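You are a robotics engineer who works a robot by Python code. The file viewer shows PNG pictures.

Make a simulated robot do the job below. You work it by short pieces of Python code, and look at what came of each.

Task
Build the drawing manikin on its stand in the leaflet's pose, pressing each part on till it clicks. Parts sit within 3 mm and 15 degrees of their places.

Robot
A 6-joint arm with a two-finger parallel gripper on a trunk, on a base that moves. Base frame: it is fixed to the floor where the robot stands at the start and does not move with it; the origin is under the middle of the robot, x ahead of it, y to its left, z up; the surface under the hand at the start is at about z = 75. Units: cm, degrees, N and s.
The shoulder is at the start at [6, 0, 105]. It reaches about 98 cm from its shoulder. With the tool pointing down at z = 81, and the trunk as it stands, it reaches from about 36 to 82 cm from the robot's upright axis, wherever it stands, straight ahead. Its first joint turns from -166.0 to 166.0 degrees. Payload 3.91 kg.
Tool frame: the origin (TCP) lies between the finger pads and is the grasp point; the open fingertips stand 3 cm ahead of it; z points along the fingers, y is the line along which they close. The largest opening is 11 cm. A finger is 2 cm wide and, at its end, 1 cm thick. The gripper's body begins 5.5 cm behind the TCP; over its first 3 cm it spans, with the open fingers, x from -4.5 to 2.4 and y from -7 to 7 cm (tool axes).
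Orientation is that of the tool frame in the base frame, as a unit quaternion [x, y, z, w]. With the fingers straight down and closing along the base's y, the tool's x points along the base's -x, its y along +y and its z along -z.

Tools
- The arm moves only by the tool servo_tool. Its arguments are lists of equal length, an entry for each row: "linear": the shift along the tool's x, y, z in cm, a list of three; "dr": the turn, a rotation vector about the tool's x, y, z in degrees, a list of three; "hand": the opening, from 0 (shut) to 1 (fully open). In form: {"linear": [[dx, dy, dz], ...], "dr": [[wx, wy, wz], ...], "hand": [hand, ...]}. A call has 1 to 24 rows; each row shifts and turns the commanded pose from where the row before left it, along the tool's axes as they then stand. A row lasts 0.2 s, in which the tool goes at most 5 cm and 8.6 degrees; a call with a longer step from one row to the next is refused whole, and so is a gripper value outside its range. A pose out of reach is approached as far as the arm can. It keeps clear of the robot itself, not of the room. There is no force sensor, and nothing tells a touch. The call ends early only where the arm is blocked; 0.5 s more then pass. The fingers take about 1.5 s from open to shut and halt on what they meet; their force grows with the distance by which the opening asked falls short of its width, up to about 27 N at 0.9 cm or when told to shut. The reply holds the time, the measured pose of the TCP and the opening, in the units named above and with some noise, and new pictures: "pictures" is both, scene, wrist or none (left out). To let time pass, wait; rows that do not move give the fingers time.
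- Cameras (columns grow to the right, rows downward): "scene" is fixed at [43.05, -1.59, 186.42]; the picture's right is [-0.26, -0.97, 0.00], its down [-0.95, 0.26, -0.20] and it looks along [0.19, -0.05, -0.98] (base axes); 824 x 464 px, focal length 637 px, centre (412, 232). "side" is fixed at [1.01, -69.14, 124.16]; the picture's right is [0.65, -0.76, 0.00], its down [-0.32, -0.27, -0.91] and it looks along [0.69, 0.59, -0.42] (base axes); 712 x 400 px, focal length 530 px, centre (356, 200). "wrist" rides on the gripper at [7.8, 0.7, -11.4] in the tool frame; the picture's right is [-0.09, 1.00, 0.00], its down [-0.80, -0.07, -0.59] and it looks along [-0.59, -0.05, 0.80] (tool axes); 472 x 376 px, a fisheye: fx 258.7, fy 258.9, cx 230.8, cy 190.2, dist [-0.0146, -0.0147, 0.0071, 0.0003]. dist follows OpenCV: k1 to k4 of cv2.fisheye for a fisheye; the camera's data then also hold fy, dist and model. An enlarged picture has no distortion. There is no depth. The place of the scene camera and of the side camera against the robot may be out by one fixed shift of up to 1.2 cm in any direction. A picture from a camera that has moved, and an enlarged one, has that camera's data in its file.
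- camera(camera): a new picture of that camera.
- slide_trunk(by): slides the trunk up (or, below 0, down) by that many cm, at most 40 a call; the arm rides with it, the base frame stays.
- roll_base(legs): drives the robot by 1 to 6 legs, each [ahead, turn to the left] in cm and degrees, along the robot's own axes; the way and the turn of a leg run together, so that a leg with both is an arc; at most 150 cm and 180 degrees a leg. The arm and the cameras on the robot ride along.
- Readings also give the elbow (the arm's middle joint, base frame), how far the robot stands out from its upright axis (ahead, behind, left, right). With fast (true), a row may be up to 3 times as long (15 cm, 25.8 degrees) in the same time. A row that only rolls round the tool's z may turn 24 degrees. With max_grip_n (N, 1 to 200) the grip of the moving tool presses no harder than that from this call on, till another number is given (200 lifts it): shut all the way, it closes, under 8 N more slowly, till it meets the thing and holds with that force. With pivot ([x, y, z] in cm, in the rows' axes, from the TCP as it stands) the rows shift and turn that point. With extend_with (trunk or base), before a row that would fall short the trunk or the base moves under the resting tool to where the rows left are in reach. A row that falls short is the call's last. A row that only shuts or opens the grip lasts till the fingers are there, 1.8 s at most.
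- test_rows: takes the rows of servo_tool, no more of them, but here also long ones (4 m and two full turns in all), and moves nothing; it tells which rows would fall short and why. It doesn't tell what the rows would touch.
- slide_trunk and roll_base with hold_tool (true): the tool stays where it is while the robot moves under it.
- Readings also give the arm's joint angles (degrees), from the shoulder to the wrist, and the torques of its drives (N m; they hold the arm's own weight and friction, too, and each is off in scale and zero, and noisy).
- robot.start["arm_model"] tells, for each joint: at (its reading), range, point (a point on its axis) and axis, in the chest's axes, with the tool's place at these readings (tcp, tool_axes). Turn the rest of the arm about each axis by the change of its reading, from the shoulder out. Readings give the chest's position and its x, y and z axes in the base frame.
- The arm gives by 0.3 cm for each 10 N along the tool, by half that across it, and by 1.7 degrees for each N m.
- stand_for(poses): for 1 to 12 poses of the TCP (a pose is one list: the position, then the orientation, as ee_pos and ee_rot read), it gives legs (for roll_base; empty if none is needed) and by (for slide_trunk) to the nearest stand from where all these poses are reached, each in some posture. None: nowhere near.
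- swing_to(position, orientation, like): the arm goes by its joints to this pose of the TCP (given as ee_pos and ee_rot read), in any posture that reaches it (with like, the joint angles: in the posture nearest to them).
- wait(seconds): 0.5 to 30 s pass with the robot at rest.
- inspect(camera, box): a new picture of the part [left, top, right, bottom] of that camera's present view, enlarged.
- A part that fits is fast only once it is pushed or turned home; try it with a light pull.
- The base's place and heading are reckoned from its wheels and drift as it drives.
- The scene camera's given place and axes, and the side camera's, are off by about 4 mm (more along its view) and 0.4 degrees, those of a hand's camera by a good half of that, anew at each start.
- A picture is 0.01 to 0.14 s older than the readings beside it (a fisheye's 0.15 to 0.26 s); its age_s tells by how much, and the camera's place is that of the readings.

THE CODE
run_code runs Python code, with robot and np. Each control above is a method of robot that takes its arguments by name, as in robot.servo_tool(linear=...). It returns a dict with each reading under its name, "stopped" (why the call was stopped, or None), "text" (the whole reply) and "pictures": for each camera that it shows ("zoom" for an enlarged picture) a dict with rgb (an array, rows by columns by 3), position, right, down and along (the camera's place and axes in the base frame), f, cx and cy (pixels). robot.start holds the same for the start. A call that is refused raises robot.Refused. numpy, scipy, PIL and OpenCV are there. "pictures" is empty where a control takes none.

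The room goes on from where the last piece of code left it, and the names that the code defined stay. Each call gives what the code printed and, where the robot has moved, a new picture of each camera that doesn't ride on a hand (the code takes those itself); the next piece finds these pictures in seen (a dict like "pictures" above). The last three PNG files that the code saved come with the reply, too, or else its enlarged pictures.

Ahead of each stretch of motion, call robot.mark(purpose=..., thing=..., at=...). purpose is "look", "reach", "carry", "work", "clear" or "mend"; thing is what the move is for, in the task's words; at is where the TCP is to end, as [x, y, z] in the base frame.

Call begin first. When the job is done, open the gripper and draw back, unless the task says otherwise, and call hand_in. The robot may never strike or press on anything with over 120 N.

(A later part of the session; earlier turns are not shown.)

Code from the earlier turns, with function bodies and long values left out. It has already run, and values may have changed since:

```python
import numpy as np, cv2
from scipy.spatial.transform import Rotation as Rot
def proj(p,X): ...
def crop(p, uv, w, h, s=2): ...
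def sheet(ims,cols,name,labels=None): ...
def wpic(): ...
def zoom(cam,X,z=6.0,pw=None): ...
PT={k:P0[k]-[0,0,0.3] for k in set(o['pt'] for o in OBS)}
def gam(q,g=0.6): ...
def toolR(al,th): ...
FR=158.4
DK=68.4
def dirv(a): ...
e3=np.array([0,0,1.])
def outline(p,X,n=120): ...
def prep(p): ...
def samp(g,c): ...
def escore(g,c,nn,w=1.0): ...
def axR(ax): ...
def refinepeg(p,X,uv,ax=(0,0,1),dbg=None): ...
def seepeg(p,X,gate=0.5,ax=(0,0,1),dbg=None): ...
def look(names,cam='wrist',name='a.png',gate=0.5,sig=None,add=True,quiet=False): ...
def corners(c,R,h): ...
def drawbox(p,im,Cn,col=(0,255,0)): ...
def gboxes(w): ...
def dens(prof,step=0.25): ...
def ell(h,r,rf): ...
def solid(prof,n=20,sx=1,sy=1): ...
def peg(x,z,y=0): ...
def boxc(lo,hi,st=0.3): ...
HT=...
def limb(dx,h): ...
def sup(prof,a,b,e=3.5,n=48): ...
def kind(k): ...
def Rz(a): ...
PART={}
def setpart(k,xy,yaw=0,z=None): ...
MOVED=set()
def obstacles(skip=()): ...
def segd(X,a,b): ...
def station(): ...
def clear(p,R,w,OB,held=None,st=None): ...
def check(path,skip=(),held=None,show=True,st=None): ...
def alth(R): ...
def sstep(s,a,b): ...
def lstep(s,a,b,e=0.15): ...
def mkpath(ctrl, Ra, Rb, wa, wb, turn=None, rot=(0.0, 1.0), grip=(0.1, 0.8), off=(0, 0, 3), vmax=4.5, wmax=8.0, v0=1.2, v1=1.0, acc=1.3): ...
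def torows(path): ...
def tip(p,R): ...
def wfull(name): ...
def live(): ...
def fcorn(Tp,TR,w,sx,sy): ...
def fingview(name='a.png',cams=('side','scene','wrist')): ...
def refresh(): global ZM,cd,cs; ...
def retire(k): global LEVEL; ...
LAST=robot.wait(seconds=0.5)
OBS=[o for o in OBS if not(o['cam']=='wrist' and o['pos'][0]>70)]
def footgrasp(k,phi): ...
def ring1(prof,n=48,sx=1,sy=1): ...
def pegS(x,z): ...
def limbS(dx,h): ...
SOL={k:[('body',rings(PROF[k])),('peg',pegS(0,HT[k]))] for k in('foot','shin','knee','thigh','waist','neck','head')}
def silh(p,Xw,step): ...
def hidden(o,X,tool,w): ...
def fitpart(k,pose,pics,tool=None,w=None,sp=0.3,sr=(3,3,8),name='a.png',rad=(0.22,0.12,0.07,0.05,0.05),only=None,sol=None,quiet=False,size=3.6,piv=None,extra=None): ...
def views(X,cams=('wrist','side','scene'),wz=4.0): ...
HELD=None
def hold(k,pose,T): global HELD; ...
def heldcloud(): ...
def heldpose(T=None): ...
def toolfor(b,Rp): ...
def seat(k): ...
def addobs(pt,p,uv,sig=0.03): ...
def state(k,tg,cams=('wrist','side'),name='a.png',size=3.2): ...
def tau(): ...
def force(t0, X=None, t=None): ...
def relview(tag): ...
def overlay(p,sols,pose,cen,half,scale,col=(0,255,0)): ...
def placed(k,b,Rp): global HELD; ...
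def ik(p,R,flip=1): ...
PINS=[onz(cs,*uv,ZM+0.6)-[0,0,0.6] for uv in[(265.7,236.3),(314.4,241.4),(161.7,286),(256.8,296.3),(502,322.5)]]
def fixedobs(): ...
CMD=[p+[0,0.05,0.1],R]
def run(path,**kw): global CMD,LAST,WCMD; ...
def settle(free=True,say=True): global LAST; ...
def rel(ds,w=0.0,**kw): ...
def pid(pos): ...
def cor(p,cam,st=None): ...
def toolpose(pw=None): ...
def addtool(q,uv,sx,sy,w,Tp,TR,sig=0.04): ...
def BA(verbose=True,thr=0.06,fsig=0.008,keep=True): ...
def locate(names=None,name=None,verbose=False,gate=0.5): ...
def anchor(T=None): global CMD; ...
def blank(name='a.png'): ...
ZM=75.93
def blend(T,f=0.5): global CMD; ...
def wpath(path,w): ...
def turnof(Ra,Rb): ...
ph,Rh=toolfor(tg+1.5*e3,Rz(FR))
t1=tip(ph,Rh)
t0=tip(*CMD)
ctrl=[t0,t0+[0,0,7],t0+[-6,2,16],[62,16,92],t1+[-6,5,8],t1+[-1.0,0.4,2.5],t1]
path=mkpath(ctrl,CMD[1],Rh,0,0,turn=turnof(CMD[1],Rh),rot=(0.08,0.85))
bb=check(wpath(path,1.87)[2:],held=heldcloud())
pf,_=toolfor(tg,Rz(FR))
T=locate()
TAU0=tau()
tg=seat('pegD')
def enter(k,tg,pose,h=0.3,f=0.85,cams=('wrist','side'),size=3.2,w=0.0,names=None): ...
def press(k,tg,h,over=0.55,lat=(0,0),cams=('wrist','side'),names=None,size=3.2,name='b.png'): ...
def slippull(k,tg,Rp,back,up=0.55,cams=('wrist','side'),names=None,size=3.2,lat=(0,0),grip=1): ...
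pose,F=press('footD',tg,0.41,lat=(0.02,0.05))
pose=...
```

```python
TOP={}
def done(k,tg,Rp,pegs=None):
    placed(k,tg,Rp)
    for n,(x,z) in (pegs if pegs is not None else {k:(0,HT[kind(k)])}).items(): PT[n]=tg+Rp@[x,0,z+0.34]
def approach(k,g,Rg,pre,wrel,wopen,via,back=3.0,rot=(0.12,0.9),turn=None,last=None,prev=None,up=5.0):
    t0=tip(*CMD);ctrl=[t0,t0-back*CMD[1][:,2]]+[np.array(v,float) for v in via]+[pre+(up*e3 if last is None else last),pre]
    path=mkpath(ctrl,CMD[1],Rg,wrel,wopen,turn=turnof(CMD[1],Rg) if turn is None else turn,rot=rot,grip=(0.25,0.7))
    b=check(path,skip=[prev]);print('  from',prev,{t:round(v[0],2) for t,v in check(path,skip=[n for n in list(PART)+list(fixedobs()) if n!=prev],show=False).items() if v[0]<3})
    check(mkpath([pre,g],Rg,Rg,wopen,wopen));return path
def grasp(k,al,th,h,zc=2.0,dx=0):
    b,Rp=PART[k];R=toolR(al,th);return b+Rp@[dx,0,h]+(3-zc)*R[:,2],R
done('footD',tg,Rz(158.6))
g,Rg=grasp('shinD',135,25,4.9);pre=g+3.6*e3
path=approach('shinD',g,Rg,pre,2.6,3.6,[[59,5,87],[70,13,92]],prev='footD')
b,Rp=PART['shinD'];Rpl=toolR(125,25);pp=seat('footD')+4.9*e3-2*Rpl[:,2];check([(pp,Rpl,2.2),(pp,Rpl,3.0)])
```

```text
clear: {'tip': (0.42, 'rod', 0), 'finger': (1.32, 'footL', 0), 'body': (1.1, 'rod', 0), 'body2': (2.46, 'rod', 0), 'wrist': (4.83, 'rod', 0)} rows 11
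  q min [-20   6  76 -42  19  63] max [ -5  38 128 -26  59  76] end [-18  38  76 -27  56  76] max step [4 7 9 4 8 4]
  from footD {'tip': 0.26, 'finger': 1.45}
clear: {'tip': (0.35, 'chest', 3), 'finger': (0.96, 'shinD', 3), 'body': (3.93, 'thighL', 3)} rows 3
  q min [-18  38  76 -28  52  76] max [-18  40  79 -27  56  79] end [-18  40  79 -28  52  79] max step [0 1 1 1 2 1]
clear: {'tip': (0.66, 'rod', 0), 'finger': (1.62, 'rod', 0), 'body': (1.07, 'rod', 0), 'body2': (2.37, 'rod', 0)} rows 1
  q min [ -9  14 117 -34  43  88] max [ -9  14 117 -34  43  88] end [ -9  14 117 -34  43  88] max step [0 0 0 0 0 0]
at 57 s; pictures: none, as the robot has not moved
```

```python
g,Rg=grasp('shinD',105,25,4.9);pre=g+3.6*e3
path=approach('shinD',g,Rg,pre,2.6,3.5,[[59,5,87],[70,13,92]],prev='footD')
def release(thing,w,path):
    robot.mark(purpose='clear',thing=thing,at=path[2][0].round(2).tolist());rel([[0,0,0]],w,max_grip_n=200)
def reach(thing,k,path,g,Rg):
    robot.mark(purpose='reach',thing=thing,at=(g-3*Rg[:,2]).round(2).tolist());run(path);T=settle()
    if k in PT:
        for cam in('scene','side'): look([k],cam,name=None,add=False)
    return locate(name='a.png')
release('dark foot',2.6,path);T=reach('dark shin','shinD',path,g,Rg)
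look(['footD','footL'],'scene',name=None);look(['footD','footL'],'side',name=None);E=BA(False);print(PT['footD']-PT['pegD'],PT['footL']-PT['pegL']);wfull('b.png')
```

```text
clear: {'tip': (0.42, 'rod', 0), 'finger': (1.32, 'footL', 0), 'body': (1.1, 'rod', 0), 'body2': (2.46, 'rod', 0), 'wrist': (4.83, 'rod', 0)} rows 11
  q min [-21   6  61 -42  19  63] max [ -5  46 128 -26  78 101] end [-19  46  62 -26  75 101] max step [ 5  8 12  4  9  8]
  from footD {'tip': 0.26, 'finger': 1.45}
clear: {'tip': (0.64, 'shinD', 3), 'finger': (0.91, 'shinD', 3), 'body': (3.21, 'thighL', 3)} rows 3
  q min [-19  46  62 -26  71 101] max [-19  48  65 -26  75 103] end [-19  48  65 -26  71 103] max step [0 1 1 0 2 1]
t 60.7 at [80.44  13.376 86.247] -cmd [-0.06  0.06  0.02] ee-cmd [ 0.09  0.18 -0.15] ang [-0.13  0.11 -0.2 ] w 3.47 zt 87.93 q [-18.7  46.7  61.5 -25.9  75.2 101.4]
shinD scene d=108 off [-0.018  0.01 ] vs colour [-0.008  0.042] 0.37
shinD side d=121 off [0.028 0.004] vs colour [ 0.003 -0.048] 0.39
located by ['shinD', 'kneeL', 'kneeD', 'thighL', 'waist', 'footL', 'footD'] shift [ 0.02  0.01 -0.11] ee [ 0.15  0.11 -0.17] true-cmd [-0.04  0.08 -0.08]
footD scene d=108 off [ 0.029 -0.015] vs colour [0.018 0.034] 0.4
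footL scene d=108 off [0.007 0.011] vs colour [0.01  0.028] 0.68
footD side d=102 off [ 0.01 -0.01] vs colour [-0.003 -0.014] 0.44
footL side d=98 off [-0.01   0.008] vs colour [0.009 0.002] 0.53
[-0.028  0.017  1.808] [-0.016  0.022  1.805]
at 61 s; pictures: scene, side, a.png, b.png
```

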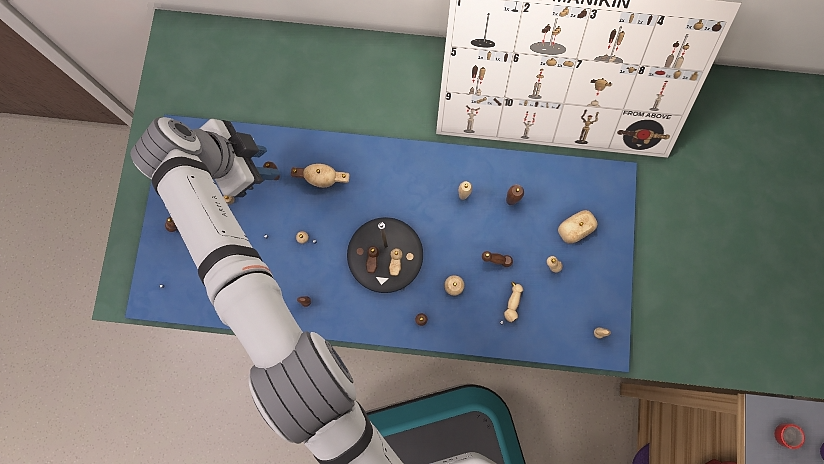

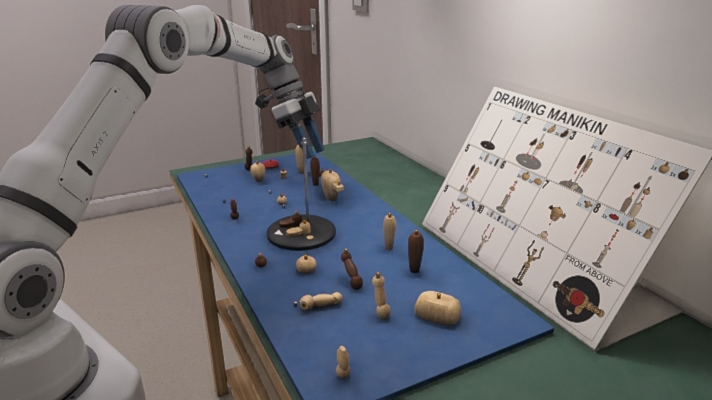

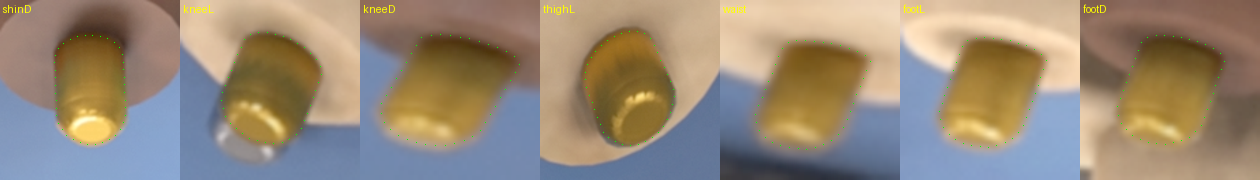

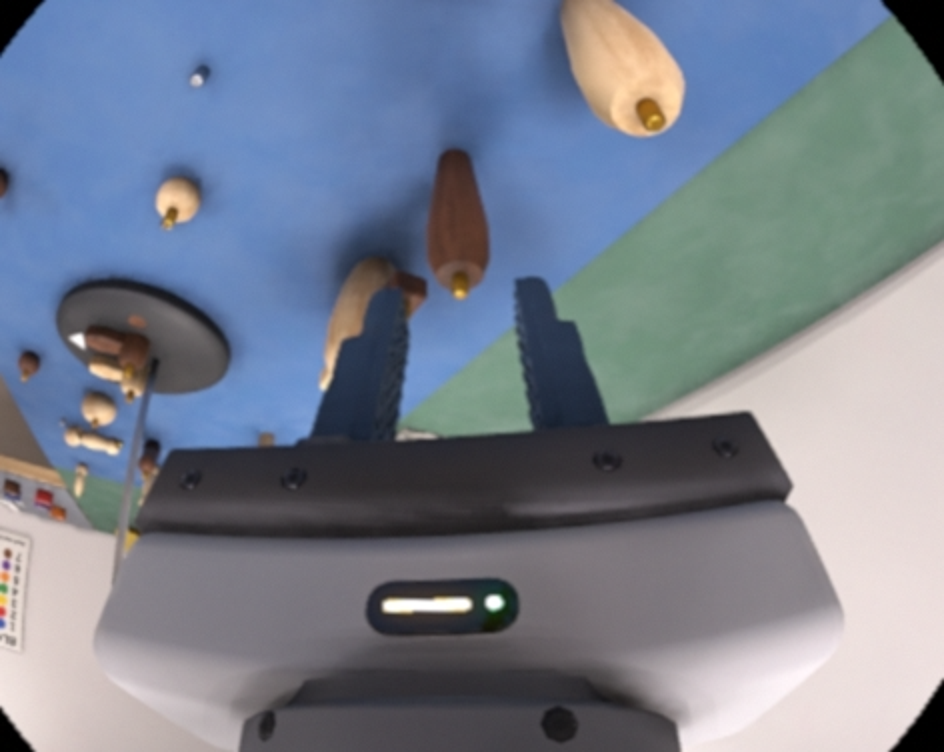

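```python
def pick(k,g,Rg,wopen,cams=('wrist','side'),f=0.7,size=4.5,pegs=None,mid=None,sr=(1.5,1.5,0.01),wz=3.3,**kw):
    blend(toolpose(),f);t0=tip(*CMD)
    path=mkpath([t0,(g+0.4*np.linalg.norm(t0-g)*e3) if mid is None else mid,g],CMD[1],Rg,wopen,wopen,rot=(0,0.6),v0=1.0,v1=0.8,acc=0.8);path+=[path[-1],(path[-1][0],Rg,0.0)]
    run(path,**kw);T=settle(False);b0=PART[k];MOVED.add(k)
    for n in (pegs if pegs is not None else [k]): retire(n);del PT[n]
    T=locate();pose=fitpart(k,b0,views(b0[0]+HT[kind(k)]/2*e3,cams,wz),T,size=size,sp=0.1,sr=sr);hold(k,pose,T);return T
def upright(yaw=None,al=None):
    # the part's orientation at its place: upright, with the given yaw, or turned so that the hand leans toward al
    Rp=CMD[1]@HELD['R'];Rp=axR(Rp[:,2]).T@Rp
    if yaw is not None: return Rz(yaw)
    return Rz(al-alth(Rp@HELD['R'].T)[0])@Rp
def carrypath(tg,Rp,via,hover=1.5,rot=(0.05,0.85),turn=None,last=(0,0,3.0),lift=1.3,w=None,up=4):
    ph,Rh=toolfor(tg+hover*e3,Rp);t1=tip(ph,Rh);t0=tip(*CMD)+lift*e3
    path=[(CMD[0],CMD[1],0.)]+mkpath([t0,t0+up*e3]+[np.array(v,float) for v in via]+[t1+np.array(last),t1],CMD[1],Rh,0,0,turn=turnof(CMD[1],Rh) if turn is None else turn,rot=rot,v0=1.8)
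    w=w or LAST['gripper_width'];bb=check(wpath(path,w)[1:],held=heldcloud());pf,_=toolfor(tg,Rp);check([(pf,Rh,w),(pf,Rh,w+0.7)]);print('  lean',np.round(alth(Rh),1))
    return path,pf,min(v[0] for v in bb.values())
g,Rg=grasp('shinD',105,25,4.9);T=pick('shinD',g,Rg,3.5)
tg=seat('footD');Rp=upright(al=122)
path,pf,m=carrypath(tg,Rp,[[72,13,91],[60,6,90]],last=(-0.8,1,3))
```

```text
t 62.9 at [80.494 13.245 82.658] -cmd [-0.04 -0.08  0.04] ee-cmd [ 0.05  0.07 -0.03] ang [-0.12  0.06 -0.26] w 2.14 zt 87.93 q [-18.6  48.4  64.1 -26.5  71.4 103.3]
located by ['kneeL', 'thighL', 'footD'] shift [ 0.01  0.04 -0.08] ee [ 0.09  0.16 -0.07] true-cmd [-0.03 -0.05 -0.04]
shinD fit base [80.799 12.53  75.923] shift [0.048 0.017 0.017] turn [ 0.3 -0.9  0. ] tilt [-0.9 -0.3] yaw -0.0 sd [0.01 0.02 0.01] [0.4 0.2 0. ] med|e| 0.005
in hand [2.095 0.106 6.366]
clear: {'tip': (0.74, 'rod', 10), 'finger': (1.68, 'rod', 10), 'body': (0.92, 'rod', 10), 'body2': (3.04, 'rod', 10), 'held': (0.86, 'footD', 10)} rows 10
  q min [-21  11  64 -33  47  89] max [-10  47 115 -26  74 102] end [-10  14 115 -33  47  89] max step [4 7 9 1 5 4]
clear: {'tip': (0.74, 'rod', 0), 'finger': (1.68, 'rod', 0), 'body': (1.13, 'rod', 1), 'body2': (2.43, 'rod', 1)} rows 1
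  q min [-10  15 116 -34  45  91] max [-10  15 116 -34  45  91] end [-10  15 116 -34  45  91] max step [0 0 0 0 0 0]
  lean [122.   25.1]
at 63 s; pictures: scene, side, a.png
```

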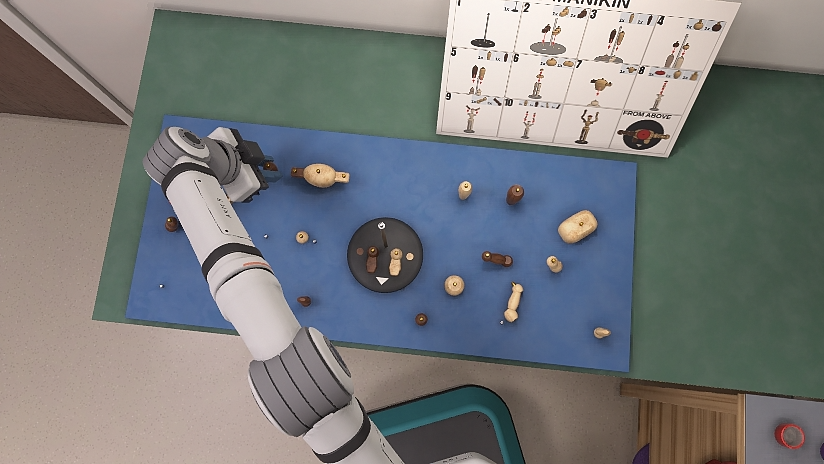

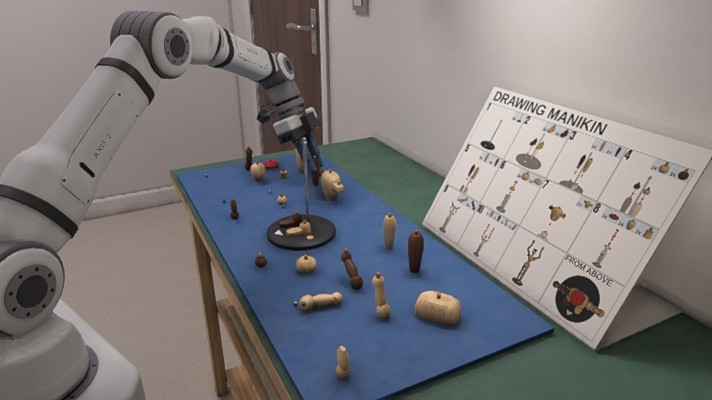

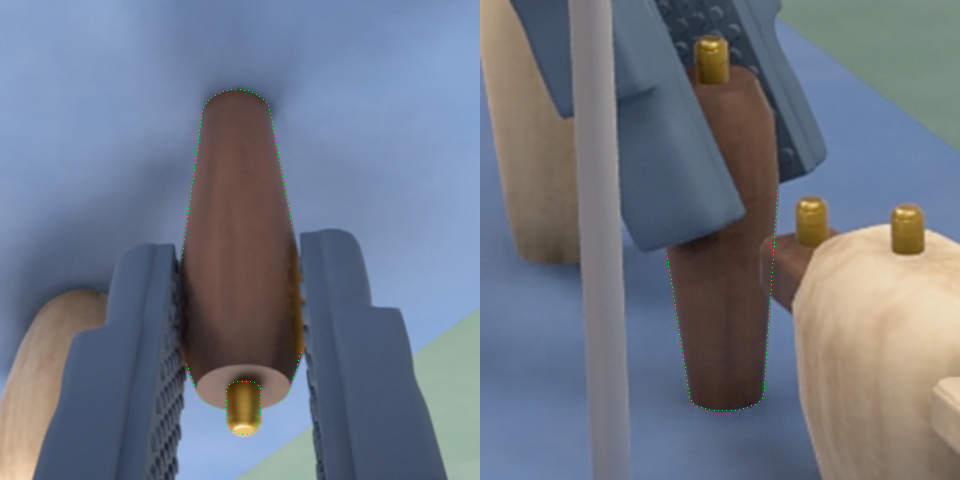

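```python
def state(k,tg,cams=('wrist','side'),name='a.png',size=None,sr=None,sp=0.2):
    T=toolpose();hp=heldpose(T);H=HT[kind(k)];rnd=kind(k) in('shin','knee','thigh','waist','neck','head','beret')
    pose=fitpart(k,hp,views(hp[0]+(H/2-0.5)*e3,cams,4 if H<4 else 3.3),T,size=size or H/2+2.0,extra=[tg],name=name,sp=sp,sr=sr or (2,2,0.01 if rnd else 3),quiet=True)
    print('hand says',(hp[0]-tg).round(2),'part says',(pose[0]-tg).round(2),'tilt',np.degrees(pose[1][:2,2]).round(1),'yaw %.1f'%np.degrees(np.arctan2(pose[1][1,0],pose[1][0,0])));return pose
def carry(thing,k,path,pf,on,cams=('wrist','side'),names=None):
    global TAU0
    robot.mark(purpose='carry',thing=thing,at=pf.round(2).tolist());run(path);T=settle();T=locate(names);TAU0=tau();tg=seat(on) if isinstance(on,str) else on
    return tg,state(k,tg,cams)
def enter(k,tg,pose,h=0.3,f=0.85,cams=('wrist','side'),names=None,ft=0.8,yaw=None,ax=e3):
    T=toolpose();hold(k,pose,T);d=tg+h*e3-pose[0];d[:2]*=f
    rvv=Rot.from_matrix(axR(ax)@axR(pose[1][:,2]).T).as_rotvec()*ft
    if yaw is not None: rvv=rvv+np.radians((yaw-np.degrees(np.arctan2(pose[1][1,0],pose[1][0,0]))+180)%360-180)*e3
    dR=Rot.from_rotvec(rvv).as_matrix();R1=dR@CMD[1];p1=CMD[0]+(CMD[1]-R1)@HELD['b']+[d[0],d[1],-0.3]
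    n=max(2,int(np.ceil((-d[2]-0.3)/0.4)));run([(CMD[0],CMD[1],0.)]+[(p1+e3*(d[2]+0.3)*i/n,R1,0.) for i in range(n+1)])
    T=settle(False);T=locate(names);print('F',force(TAU0).round(1));return state(k,tg,cams)
def press(k,tg,h,over=0.55,lat=(0,0),cams=('wrist','side'),names=None,name='b.png'):
    d=h+over;n=max(2,int(np.ceil(d/0.35)));rel([[lat[0]/n,lat[1]/n,-d/n]]*n)
    T=settle(False);T=locate(names);F=force(TAU0);print('pressed F',F.round(1));return state(k,tg,cams,name=name),F
def slippull(k,tg,Rp,back,up=0.55,cams=('wrist','side'),names=None,lat=(0,0),grip=1):
    rel([[lat[0],lat[1],back*0.6],[0,0,back*0.4]]);rel([[0,0,0],[0,0,0],[0,0,up/2],[0,0,up/2]],max_grip_n=grip)
    T=settle(False);T=locate(names);print('pull F',force(TAU0).round(1),'hand says',(heldpose(T)[0]-tg).round(2));H=HT[kind(k)];rnd=kind(k) in('shin','knee','thigh','waist','neck','head','beret')
    pose=fitpart(k,(tg+0.08*e3,Rp),views(tg+(H/2-0.5)*e3,cams,4 if H<4 else 3.3),T,size=H/2+2,extra=[tg],sp=0.2,sr=(1.5,1.5,0.01 if rnd else 3),quiet=True,rad=(0.3,0.15,0.07,0.05,0.05))
    print('part says',(pose[0]-tg).round(2),'tilt',np.degrees(pose[1][:2,2]).round(1),'yaw %.1f'%np.degrees(np.arctan2(pose[1][1,0],pose[1][0,0])));return pose
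tg,pose=carry('dark shin','shinD',path,pf,'footD')
```

```text
t 66.6 at [62.209 -0.22  87.274] -cmd [ 0.03 -0.19  0.01] ee-cmd [ 0.05 -0.02 -0.08] ang [-0.03 -0.12 -0.29] w 2.14 zt 87.93 q [ -9.7  14.  114.6 -33.1  47.1  89.8]
located by ['shL', 'kneeL', 'shD', 'chest', 'upD', 'kneeD', 'waist', 'footL', 'footD'] shift [-0.01  0.13 -0.02] ee [ 0.02  0.17 -0.09] true-cmd [ 0.01 -0.05 -0.01]
hand says [ 0.02 -0.05  1.49] part says [ 0.01 -0.06  1.5 ] tilt [0.  0.2] yaw 17.0
at 67 s; pictures: scene, side, a.png
```

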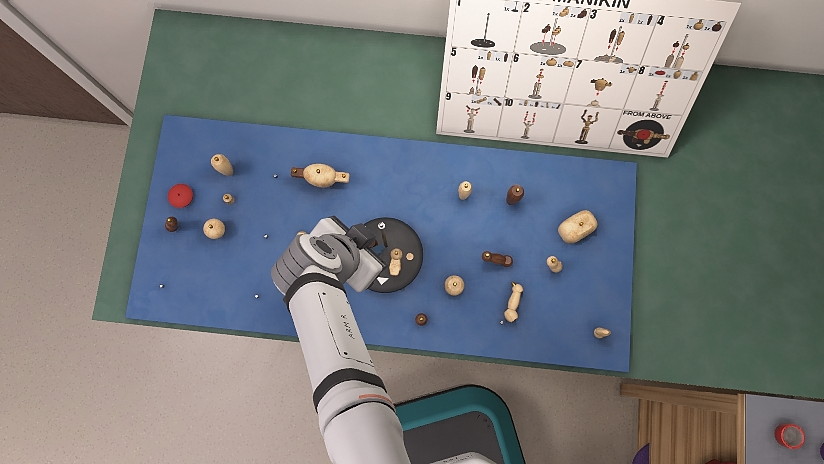

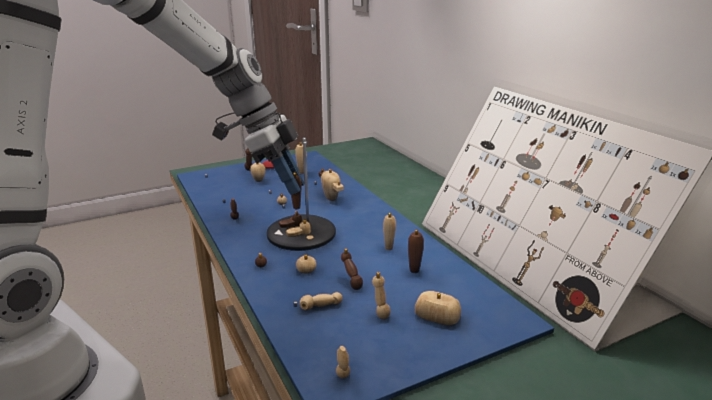

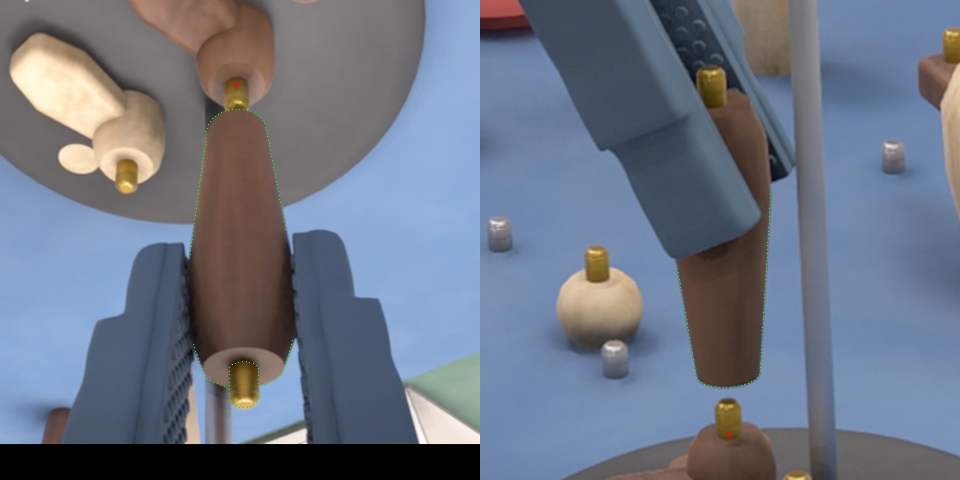

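```python
def fitit(thing,k,tg,pose,pf,over=0.55,cams=('wrist','side'),names=None,yaw=None,up=0.55,ax=e3,pull=True):
    pose=enter(k,tg,pose,cams=cams,names=names,yaw=yaw,ax=ax);F=force(TAU0);h=pose[0][2]-tg[2]
    if h>0.55 or F[2]>4.5 or np.hypot(*(pose[0]-tg)[:2])>0.16: print('NOT ENTERED');return pose
    robot.mark(purpose='work',thing=thing,at=pf.round(2).tolist())
    lat=np.clip(F[:2]*0.012*(np.abs(F[:2])>1.5),-0.06,0.06)
    pose,F=press(k,tg,h,over,lat,cams,names)
    if abs(pose[0][2]-tg[2])>0.1 or F[2]<6.5: print('NOT SEATED');return pose
    if not pull: return pose
    lat=np.clip(F[:2]*0.008*(np.abs(F[:2])>2.5),-0.05,0.05)
    return slippull(k,tg,pose[1],over-0.1,up,cams,names,lat)
pose=fitit('dark shin','shinD',tg,pose,pf)
```

```text
in hand [2.091 0.091 6.359]
t 68.3 at [62.094 -0.184 86.147] -cmd [-0.08 -0.18  0.09] ee-cmd [0.06 0.02 0.09] ang [ 0.01 -0.22 -0.18] w 2.14 zt 87.93 q [ -9.6  14.8 115.5 -33.8  45.5  90.8]
located by ['shL', 'kneeL', 'shD', 'chest', 'upD', 'kneeD', 'waist', 'footL'] shift [0.07 0.08 0.02] ee [0.15 0.2  0.  ] true-cmd [-0.02 -0.1   0.11]
F [1.  2.8 1.4]
hand says [-0.02 -0.05  0.42] part says [-0.01 -0.06  0.42] tilt [-0.1 -0.1] yaw 17.1
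t 69.7 at [62.038 -0.097 85.778] -cmd [-0.14 -0.13  0.69] ee-cmd [ 0.02 -0.04  0.67] ang [-0.23 -0.4  -0.22] w 2.14 zt 87.94 q [ -9.8  15.3 115.7 -34.5  45.   91.7]
located by ['shL', 'kneeL', 'shD', 'chest', 'upD', 'kneeD', 'waist', 'footL'] shift [ 0.12  0.06 -0.01] ee [ 0.16  0.09 -0.02] true-cmd [-0.02 -0.07  0.68]
pressed F [ 0.9  0.7 11.1]
hand says [ 0.01 -0.01  0.02] part says [-0.    0.01  0.02] tilt [-0.1 -0.1] yaw 17.0
t 72.0 at [62.071 -0.073 85.943] -cmd [-0.1  -0.11 -0.15] ee-cmd [ 0.2  -0.09 -0.2 ] ang [-0.06  0.26 -0.09] w 2.21 zt 87.93 q [ -9.7  15.1 115.4 -33.6  45.8  90.6]
located by ['shL', 'kneeL', 'shD', 'chest', 'upD', 'kneeD', 'waist', 'footL'] shift [0.1  0.02 0.  ] ee [ 0.31  0.01 -0.05] true-cmd [-0.   -0.08 -0.15]
pull F [ 1.9  2.3 -2.4] hand says [-0.06 -0.01  0.19]
part says [-0.01 -0.01  0.02] tilt [-0.1 -0.2] yaw 17.0
at 72 s; pictures: scene, side, b.png, a.png
```

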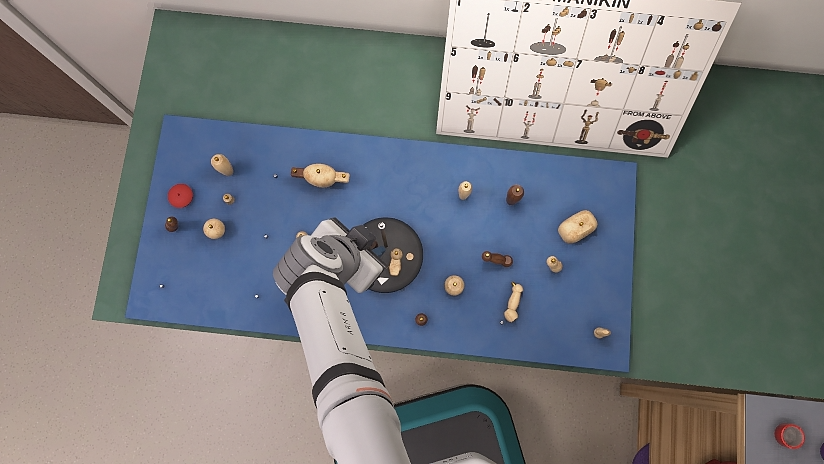

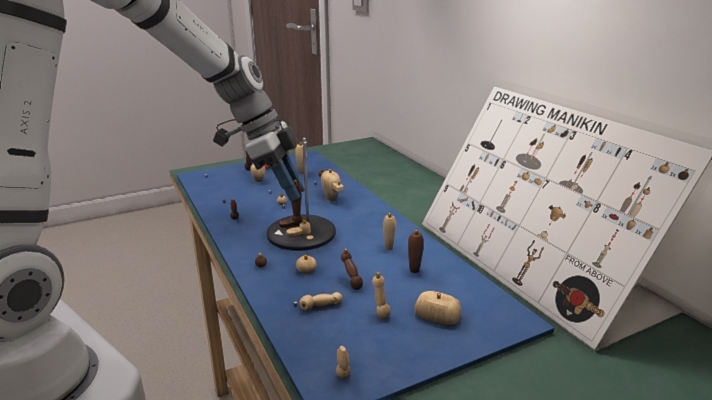

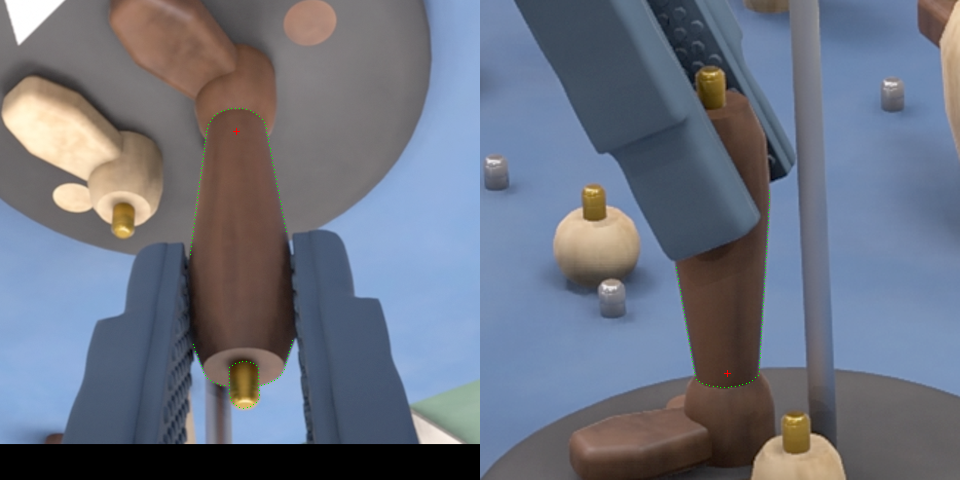

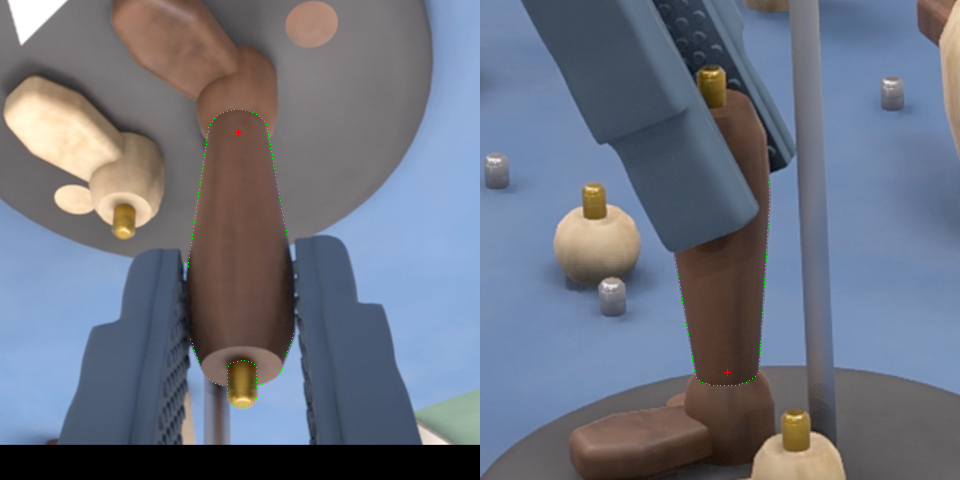

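```python
def pin(k):
    b=PART[k][0].copy();b[2]=ZM;return b
PINS.append(np.array([80.76,12.52,ZM]))
done('shinD',tg,Rz(0))
g,Rg=grasp('shinL',195,25,4.9);pre=g+3.6*e3
path=approach('shinL',g,Rg,pre,3.0,3.5,[[55,1,91],[56,-12,93]],prev='shinD',back=3.5,up=4)
```

```text
clear: {'tip': (0.99, 'rod', 0), 'finger': (1.84, 'rod', 0), 'body': (1.18, 'rod', 0), 'body2': (2.55, 'rod', 0)} rows 14
  q min [-12  -5 105 -34  35 -59] max [ 25  21 125  27  51  90] end [ 25  21 105  27  37 -59] max step [ 6  6  5  9  4 19]
  from shinD {'tip': 0.3, 'finger': 0.73}
clear: {'tip': (0.64, 'shinL', 3), 'finger': (0.91, 'shinL', 3), 'body': (3.04, 'thighD', 3)} rows 3
  q min [ 25  21 105  27  32 -64] max [ 25  24 107  30  37 -59] end [ 25  24 107  30  32 -64] max step [0 1 1 1 2 2]
at 72 s; pictures: none, as the robot has not moved
```

```python
def still(k):
    # is the part where it was measured?  judged by the wrist and side cameras
    ok=0
    for cam in('wrist','side','scene'):
        pw=wpic() if cam=='wrist' else None
        r=seepeg(zoom(cam,PT[k],pw=pw),PT[k])
        if r is not None and np.hypot(*r[1])<0.1: ok+=1
    return ok>=2
def reach(thing,k,path,g,Rg):
    robot.mark(purpose='reach',thing=thing,at=(g-3*Rg[:,2]).round(2).tolist());run(path);T=settle()
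    return locate([n for n in live() if n!=k])
def measure(ks,ref=None):
    for cam in('scene','side'): look(ks,cam,name=None,quiet=True,gate=0.3)
    BA(False);refresh()
    for k in ks:
        n=sum(o['pt']==k for o in OBS);m=PT['pegL' if k[-1]=='L' else 'pegD'] if kind(k) in('foot','shin','knee','thigh') else (PT['pegL']+PT['pegD'])/2
        print(k,'views',n,'from stand',(Rz(-DK)@(PT[k]-m)).round(2))
release('dark shin',3.0,path);T=reach('light shin','shinL',path,g,Rg);measure(['shinD'])
assert still('shinL')
PINS.append(pin('shinL'));g,Rg=grasp('shinL',195,25,4.9);T=pick('shinL',g,Rg,3.5)
tg=seat('footL');Rp=upright(al=200)
path,pf,m=carrypath(tg,Rp,[[61,-14,88]],last=(-1.5,-1,3),up=3)
```

```text
t 76.5 at [ 67.782 -18.97   86.141] -cmd [ 0.13 -0.09 -0.08] ee-cmd [ 0.05 -0.08 -0.09] ang [0.1  0.14 0.02] w 3.45 zt 87.93 q [ 25.   21.7 105.   27.1  37.  -59.4]
located by ['shL', 'shD', 'thighD', 'chest', 'neck', 'footL'] shift [-0.06  0.07 -0.03] ee [-0.07  0.01 -0.01] true-cmd [ 0.07 -0.03 -0.11]
shinD views 2 from stand [-0.01  0.05  8.23]
t 78.7 at [ 67.888 -18.812  82.8  ] -cmd [0.23 0.08 0.18] ee-cmd [0.23 0.14 0.06] ang [ 0.04 -0.4   0.04] w 2.11 zt 87.93 q [ 25.   24.3 107.3  31.   32.3 -64. ]
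located by ['shL', 'thighD', 'neck', 'footL'] shift [-0.07 -0.03 -0.11] ee [ 0.    0.06 -0.12] true-cmd [0.16 0.05 0.07]
shinL fit base [ 68.488 -18.656  75.919] shift [0.011 0.015 0.014] turn [-0.2 -0.2 -0. ] tilt [-0.2  0.2] yaw 0.0 sd [0.02 0.01 0.02] [0.2 0.4 0. ] med|e| 0.005
in hand [2.278 0.013 6.408]
clear: {'tip': (0.57, 'shinD', 7), 'finger': (1.63, 'rod', 7), 'body': (0.86, 'rod', 7), 'body2': (3.06, 'rod', 7), 'held': (0.55, 'pins', 0)} rows 7
  q min [ 11   5 107  26  30 -62] max [ 25  23 124  29  38 -52] end [ 11   7 124  27  30 -52] max step [4 5 5 2 3 3]
clear: {'tip': (0.24, 'shinD', 1), 'finger': (1.35, 'shinD', 1), 'body': (1.06, 'rod', 1), 'body2': (2.38, 'rod', 1)} rows 1
  q min [ 11   8 125  29  28 -55] max [ 11   8 125  29  28 -55] end [ 11   8 125  29  28 -55] max step [0 0 0 0 0 0]
  lean [200.   25.3]
at 79 s; pictures: scene, side, a.png
```

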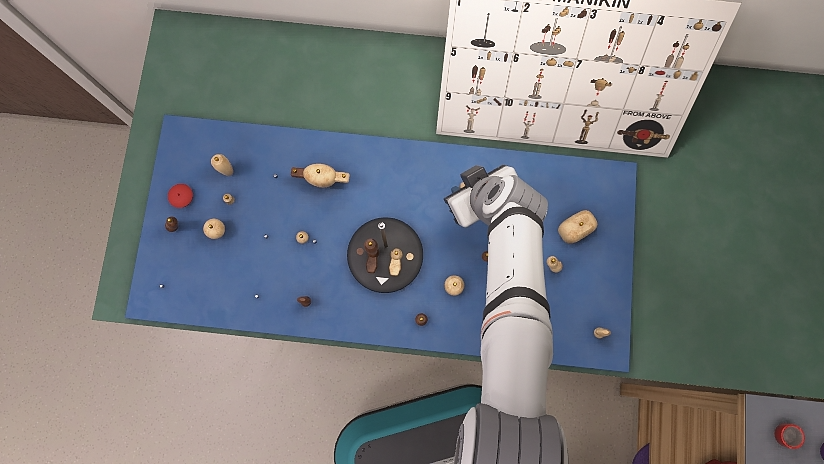

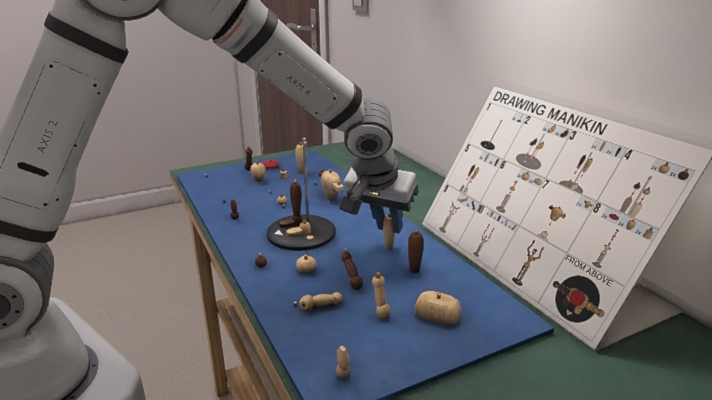

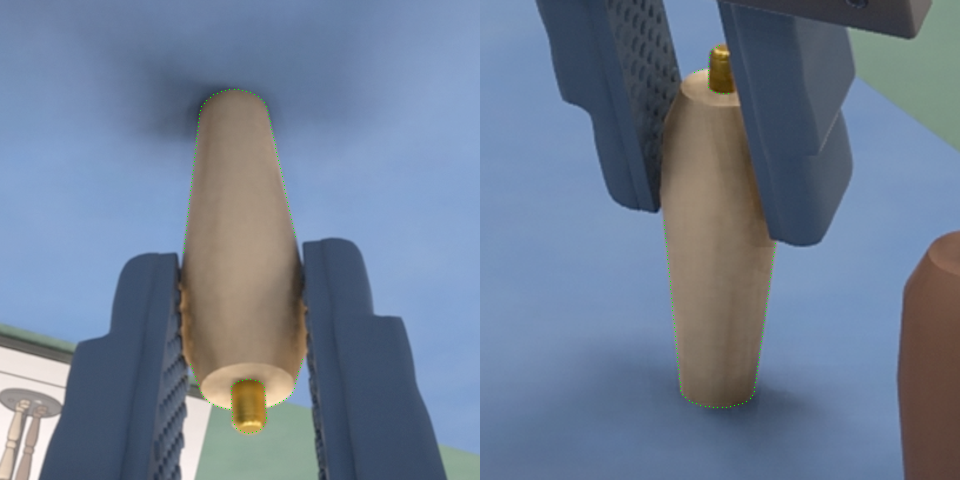

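```python
blend(T,0.4);Rp=upright(al=218)
path,pf,m=carrypath(tg,Rp,[[62,-14,88]],last=(-1.2,-1.2,3),up=3)
assert m>0.5
tg,pose=carry('light shin','shinL',path,pf,'footL')
```

```text
clear: {'tip': (0.97, 'shinD', 7), 'finger': (1.81, 'rod', 7), 'body': (0.92, 'rod', 7), 'body2': (3.09, 'rod', 7), 'held': (0.63, 'pins', 0)} rows 7
  q min [ 15   8 107  28  34 -77] max [ 25  23 120  33  44 -61] end [ 15   9 120  33  39 -76] max step [3 4 4 1 3 6]
clear: {'tip': (0.83, 'shinD', 1), 'finger': (1.81, 'rod', 0), 'body': (1.09, 'rod', 1), 'body2': (2.42, 'rod', 1)} rows 1
  q min [ 15  11 122  35  37 -78] max [ 15  11 122  35  37 -78] end [ 15  11 122  35  37 -78] max step [0 0 0 0 0 0]
  lean [218.   25.3]
t 81.2 at [60.537 -4.728 87.468] -cmd [-0.1   0.18  0.08] ee-cmd [-0.07  0.1  -0.02] ang [-0.2  -0.08 -0.05] w 2.1 zt 87.93 q [ 14.3   9.5 120.6  32.7  38.6 -76.1]
located by ['kneeL', 'footL'] shift [ 0.02 -0.01 -0.07] ee [ 0.03 -0.07 -0.11] true-cmd [-0.08  0.16  0.02]
hand says [-0.07  0.14  1.51] part says [-0.16  0.1   1.53] tilt [0.9 0.6] yaw 22.9
at 81 s; pictures: scene, side, a.png
```

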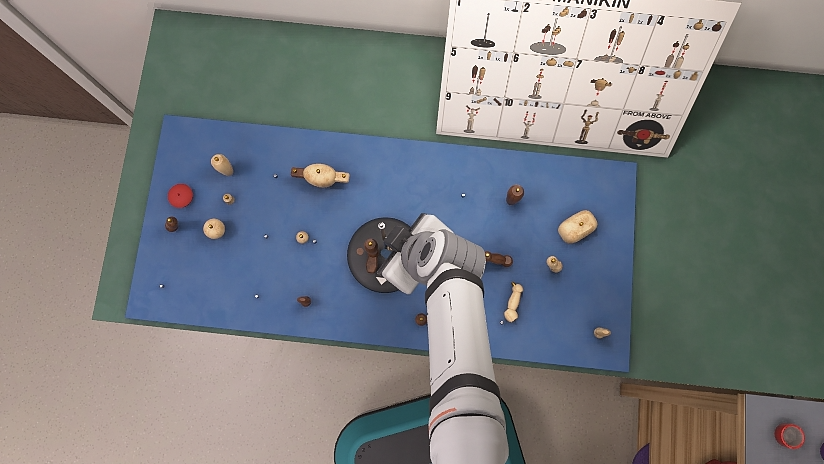

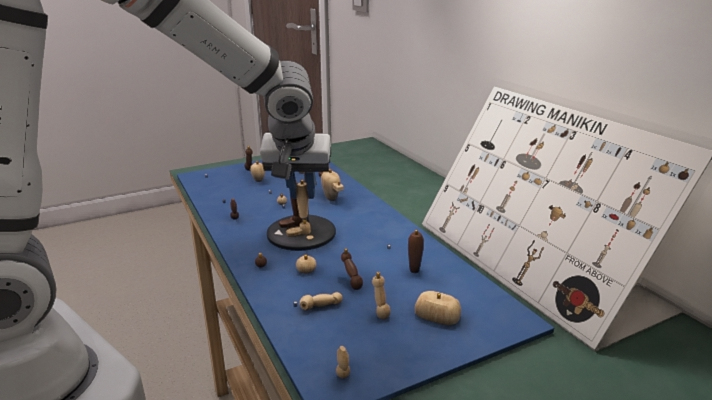

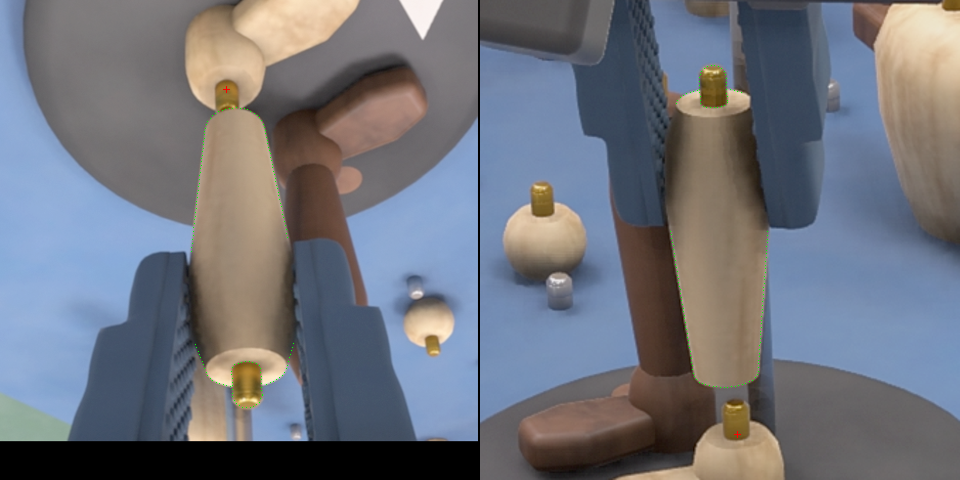

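```python
def state(k,tg,cams=('wrist','side'),name='a.png',size=None,sr=None,sp=0.05):
    T=toolpose();hp=heldpose(T);H=HT[kind(k)];rnd=kind(k) in('shin','knee','thigh','waist','neck','head','beret')
    piv=HELD['R'].T@(np.array([0,0,2.2])-HELD['b'])
    pics=views(hp[0]+(H/2-0.5)*e3,cams,4 if H<4 else 3.3)
    pose=fitpart(k,hp,pics,T,size=size or H/2+2.0,extra=[tg],name=None,sp=sp,sr=sr or (1.5,1.5,0.01 if rnd else 3),quiet=True,piv=piv)
    if name: show(k,pose,pics,tg,name,size or H/2+2.0)
    print('hand says',(hp[0]-tg).round(2),'part says',(pose[0]-tg).round(2),'tilt',np.degrees(pose[1][:2,2]).round(1),'yaw %.1f'%np.degrees(np.arctan2(pose[1][1,0],pose[1][0,0])));return pose
def show(k,pose,pics,tg,name,size):
    ims=[];cen=pose[0]+pose[1]@[0,0,HT[kind(k)]/2-0.4]
    for p in pics:
        s=p['f']/((cen-p['position'])@p['along']);W=int(2*size*s);q=crop(p,proj(p,cen),W,W,480/W);im=gam(q,0.7)['rgb'].copy()
        for n,X in SOL[kind(k)]:
            for a in silh(q,X@pose[1].T+pose[0],6)[1]: cv2.circle(im,(int(a[0]),int(a[1])),0,(0,255,0),-1)
        a=proj(q,tg);cv2.drawMarker(im,(int(a[0]),int(a[1])),(255,0,0),cv2.MARKER_CROSS,7,1);ims.append(im)
    sheet(ims,len(ims),name)
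pose=state('shinL',tg)
pose=fitit('light shin','shinL',tg,pose,pf)
```

```text
hand says [-0.07  0.14  1.51] part says [-0.15  0.1   1.52] tilt [0.9 0.6] yaw 22.9
in hand [2.354 0.031 6.362]
t 82.8 at [60.477 -4.868 86.192] -cmd [-0.2   0.18  0.04] ee-cmd [-0.11  0.15  0.13] ang [-0.13 -0.05 -0.06] w 2.1 zt 87.93 q [ 14.9  10.5 121.6  35.8  37.  -79.7]
located by ['kneeL'] shift [ 0.09 -0.04  0.06] ee [ 0.09 -0.03  0.09] true-cmd [-0.11  0.14  0.1 ]
F [ 0.4  0.  -0.5]
hand says [-0.06  0.01  0.39] part says [-0.05 -0.    0.38] tilt [0.2 0.1] yaw 22.9
t 84.2 at [60.5   -4.98  85.838] -cmd [-0.18  0.07  0.62] ee-cmd [-0.06 -0.05  0.61] ang [-0.   -0.45 -0.1 ] w 2.1 zt 87.94 q [ 15.1  10.9 122.   37.1  36.4 -81.2]
located by ['kneeL'] shift [0.03 0.   0.05] ee [ 0.12 -0.12 -0.01] true-cmd [-0.15  0.07  0.67]
pressed F [-0.2  1.7 10.5]
hand says [-0.06 -0.05  0.03] part says [-0.07 -0.05  0.03] tilt [-0.1 -0. ] yaw 22.9
t 86.6 at [60.614 -4.906 86.216] -cmd [-0.07  0.14  0.  ] ee-cmd [-0.05  0.12 -0.22] ang [-0.19  0.28  0.06] w 2.25 zt 87.93 q [ 14.9  10.7 121.4  35.3  37.3 -79.3]
located by ['kneeL'] shift [ 0.03 -0.02 -0.09] ee [ 0.02 -0.02 -0.22] true-cmd [-0.03  0.12 -0.09]
pull F [ 0.   3.4 -2. ] hand says [-0.02 -0.02  0.26]
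part says [-0.03 -0.01  0.01] tilt [-0.  -0.4] yaw 22.9
at 87 s; pictures: scene, side, b.png, a.png
```

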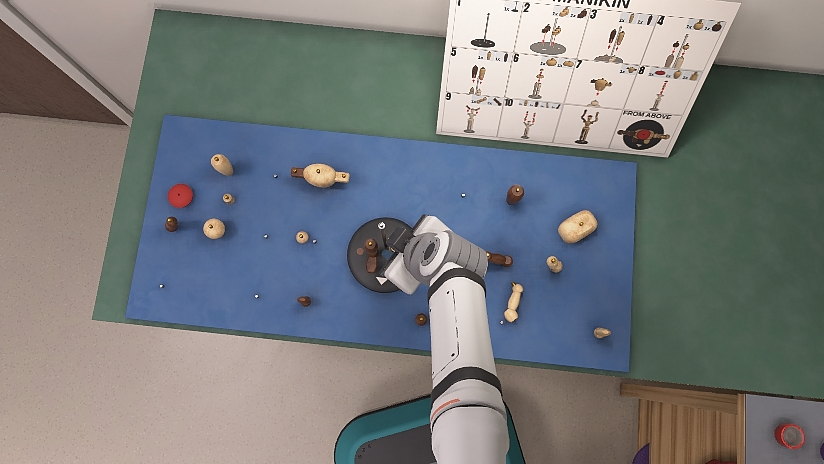

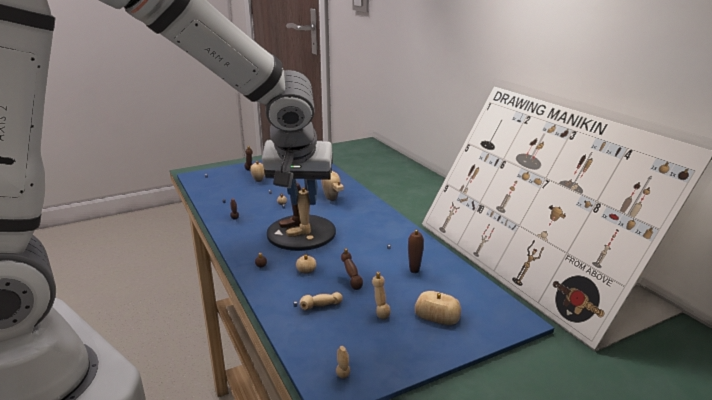

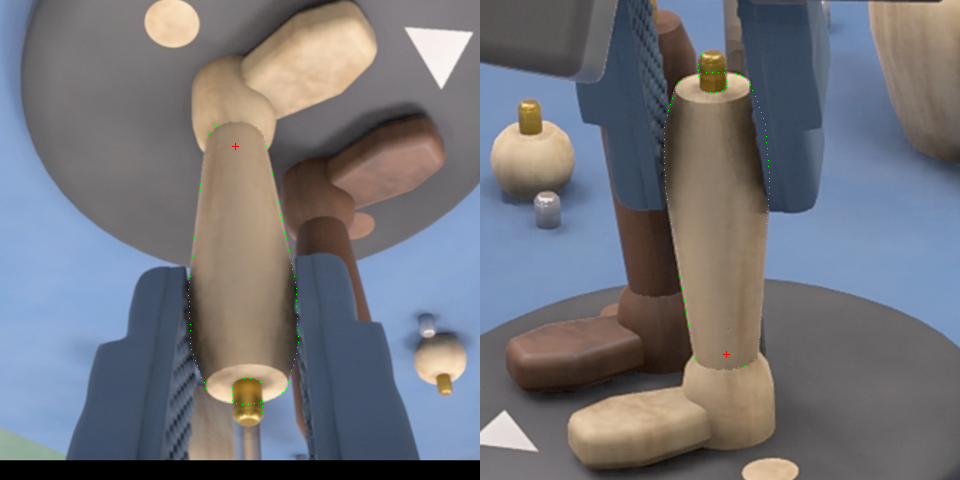

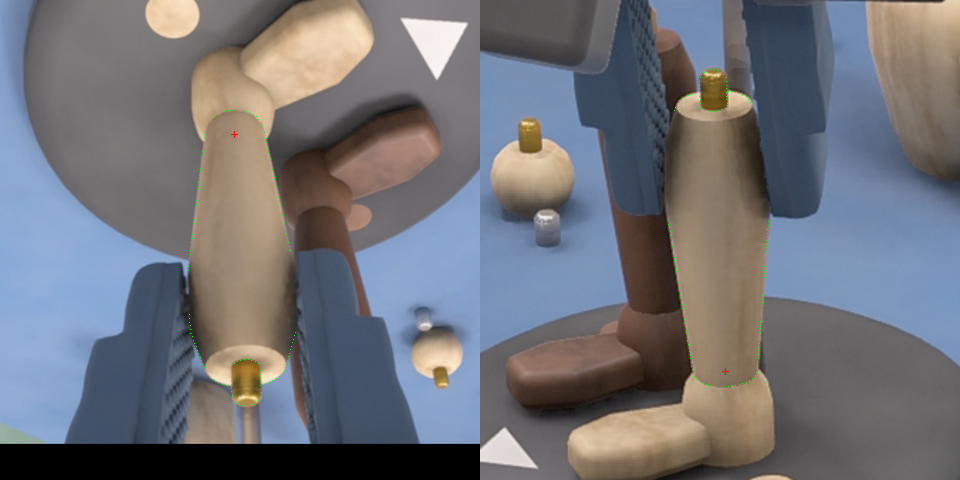

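```python
done('shinL',tg,Rz(0))
def grasp(k,al,th,h,zc=2.0,xc=0.0,dx=0):
    b,Rp=PART[k];R=toolR(al,th);return b+Rp@[dx,0,h]+(3-zc)*R[:,2]-xc*R[:,0],R
for al in(110,125):
    g,Rg=grasp('kneeD',al,22,0.8,2.58,0.35);pre=g+2.6*e3
    path=approach('kneeD',g,Rg,pre,2.9,3.3,[[54,-8,88]],prev='shinL',back=3.5,up=4)
for k,al in(('shinD',108),('shinL',212)):
    Rpl=toolR(al,22);pp=seat(k)+0.8*e3-2.58*Rpl[:,2]-0.35*Rpl[:,0];check([(pp,Rpl,1.9),(pp,Rpl,2.7)])
```

```text
clear: {'tip': (0.86, 'shinD', 0), 'finger': (2.11, 'rod', 0), 'body': (1.2, 'rod', 0), 'body2': (2.7, 'rod', 0)} rows 17
  q min [ -4  -5 122 -36  27 -80] max [ 17  11 137  36  40 103] end [ -4   4 137 -36  38 103] max step [ 2  3  2  9  3 16]
  from shinL {'tip': 0.17, 'finger': 0.57}
clear: {'tip': (0.13, 'mat', 2), 'finger': (1.55, 'kneeD', 2), 'body': (4.91, 'shinL', 2)} rows 2
  q min [ -4   4 137 -40  34 103] max [ -4   8 139 -36  38 108] end [ -4   8 139 -40  34 108] max step [0 2 1 2 2 3]
clear: {'tip': (0.86, 'shinD', 0), 'finger': (2.11, 'rod', 0), 'body': (1.2, 'rod', 0), 'body2': (2.7, 'rod', 0)} rows 15
  q min [ -2  -6 122 -38  27 -80] max [ 17  11 140  36  39  89] end [ -2   2 140 -38  31  89] max step [ 2  4  2  9  3 17]
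  from shinL {'tip': 0.17, 'finger': 0.57}
clear: {'tip': (0.13, 'mat', 2), 'finger': (1.55, 'kneeD', 2)} rows 2
  q min [ -2   2 140 -44  27  89] max [ -2   6 142 -38  31  96] end [ -2   6 142 -44  27  96] max step [0 2 1 3 2 3]
clear: {'tip': (0.3, 'shinD', 0), 'finger': (1.77, 'rod', 0), 'body': (0.94, 'rod', 0), 'body2': (3.87, 'rod', 0)} rows 1
  q min [ -9  15 110 -27  55  96] max [ -9  15 110 -27  55  96] end [ -9  15 110 -27  55  96] max step [0 0 0 0 0 0]
clear: {'tip': (0.3, 'shinL', 0), 'finger': (1.8, 'rod', 0), 'body': (0.92, 'rod', 0), 'body2': (3.85, 'rod', 0)} rows 1
  q min [ 12   8 119  24  40 -62] max [ 12   8 119  24  40 -62] end [ 12   8 119  24  40 -62] max step [0 0 0 0 0 0]
at 87 s; pictures: none, as the robot has not moved
```

```python
KG=(22,0.83,2.58,0.35)
g,Rg=grasp('kneeD',118,*KG);pre=g+2.6*e3
path=approach('kneeD',g,Rg,pre,2.9,3.3,[[54,-8,88]],prev='shinL',back=3.5,up=4)
release('light shin',2.9,path);T=reach('dark knee','kneeD',path,g,Rg);measure(['shinL','shinD'])
print(still('kneeD'));look(['kneeD'],name='b.png',add=False);look(['kneeD'],'side',name=None,add=False)
```

```text
clear: {'tip': (0.86, 'shinD', 0), 'finger': (2.11, 'rod', 0), 'body': (1.2, 'rod', 0), 'body2': (2.7, 'rod', 0)} rows 16
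  q min [ -3  -6 122 -37  27 -80] max [ 17  11 139  36  39  96] end [ -3   3 139 -37  34  96] max step [ 2  4  2  8  3 16]
  from shinL {'tip': 0.17, 'finger': 0.57}
clear: {'tip': (0.16, 'mat', 2), 'finger': (1.57, 'kneeD', 2)} rows 2
  q min [ -3   3 139 -42  30  96] max [ -3   7 141 -37  34 102] end [ -3   7 141 -42  30 102] max step [0 2 1 3 2 3]
t 91.5 at [48.914 -5.303 82.047] -cmd [-0.23 -0.21  0.2 ] ee-cmd [-0.14 -0.04  0.04] ang [-0.05  0.03 -0.06] w 3.33 zt 87.93 q [ -3.    3.  139.1 -37.5  34.1  95.8]
located by ['waist'] shift [ 0.02  0.09 -0.12] ee [ 0.1   0.17 -0.17] true-cmd [-0.21 -0.12  0.09]
shinL views 2 from stand [-0.01  0.04  8.22]
shinD views 4 from stand [-0.01  0.05  8.23]
False
kneeD wrist d=17 off [0.023 0.027] vs colour [0.006 0.014] 0.46
at 91 s; pictures: scene, side, b.png
```

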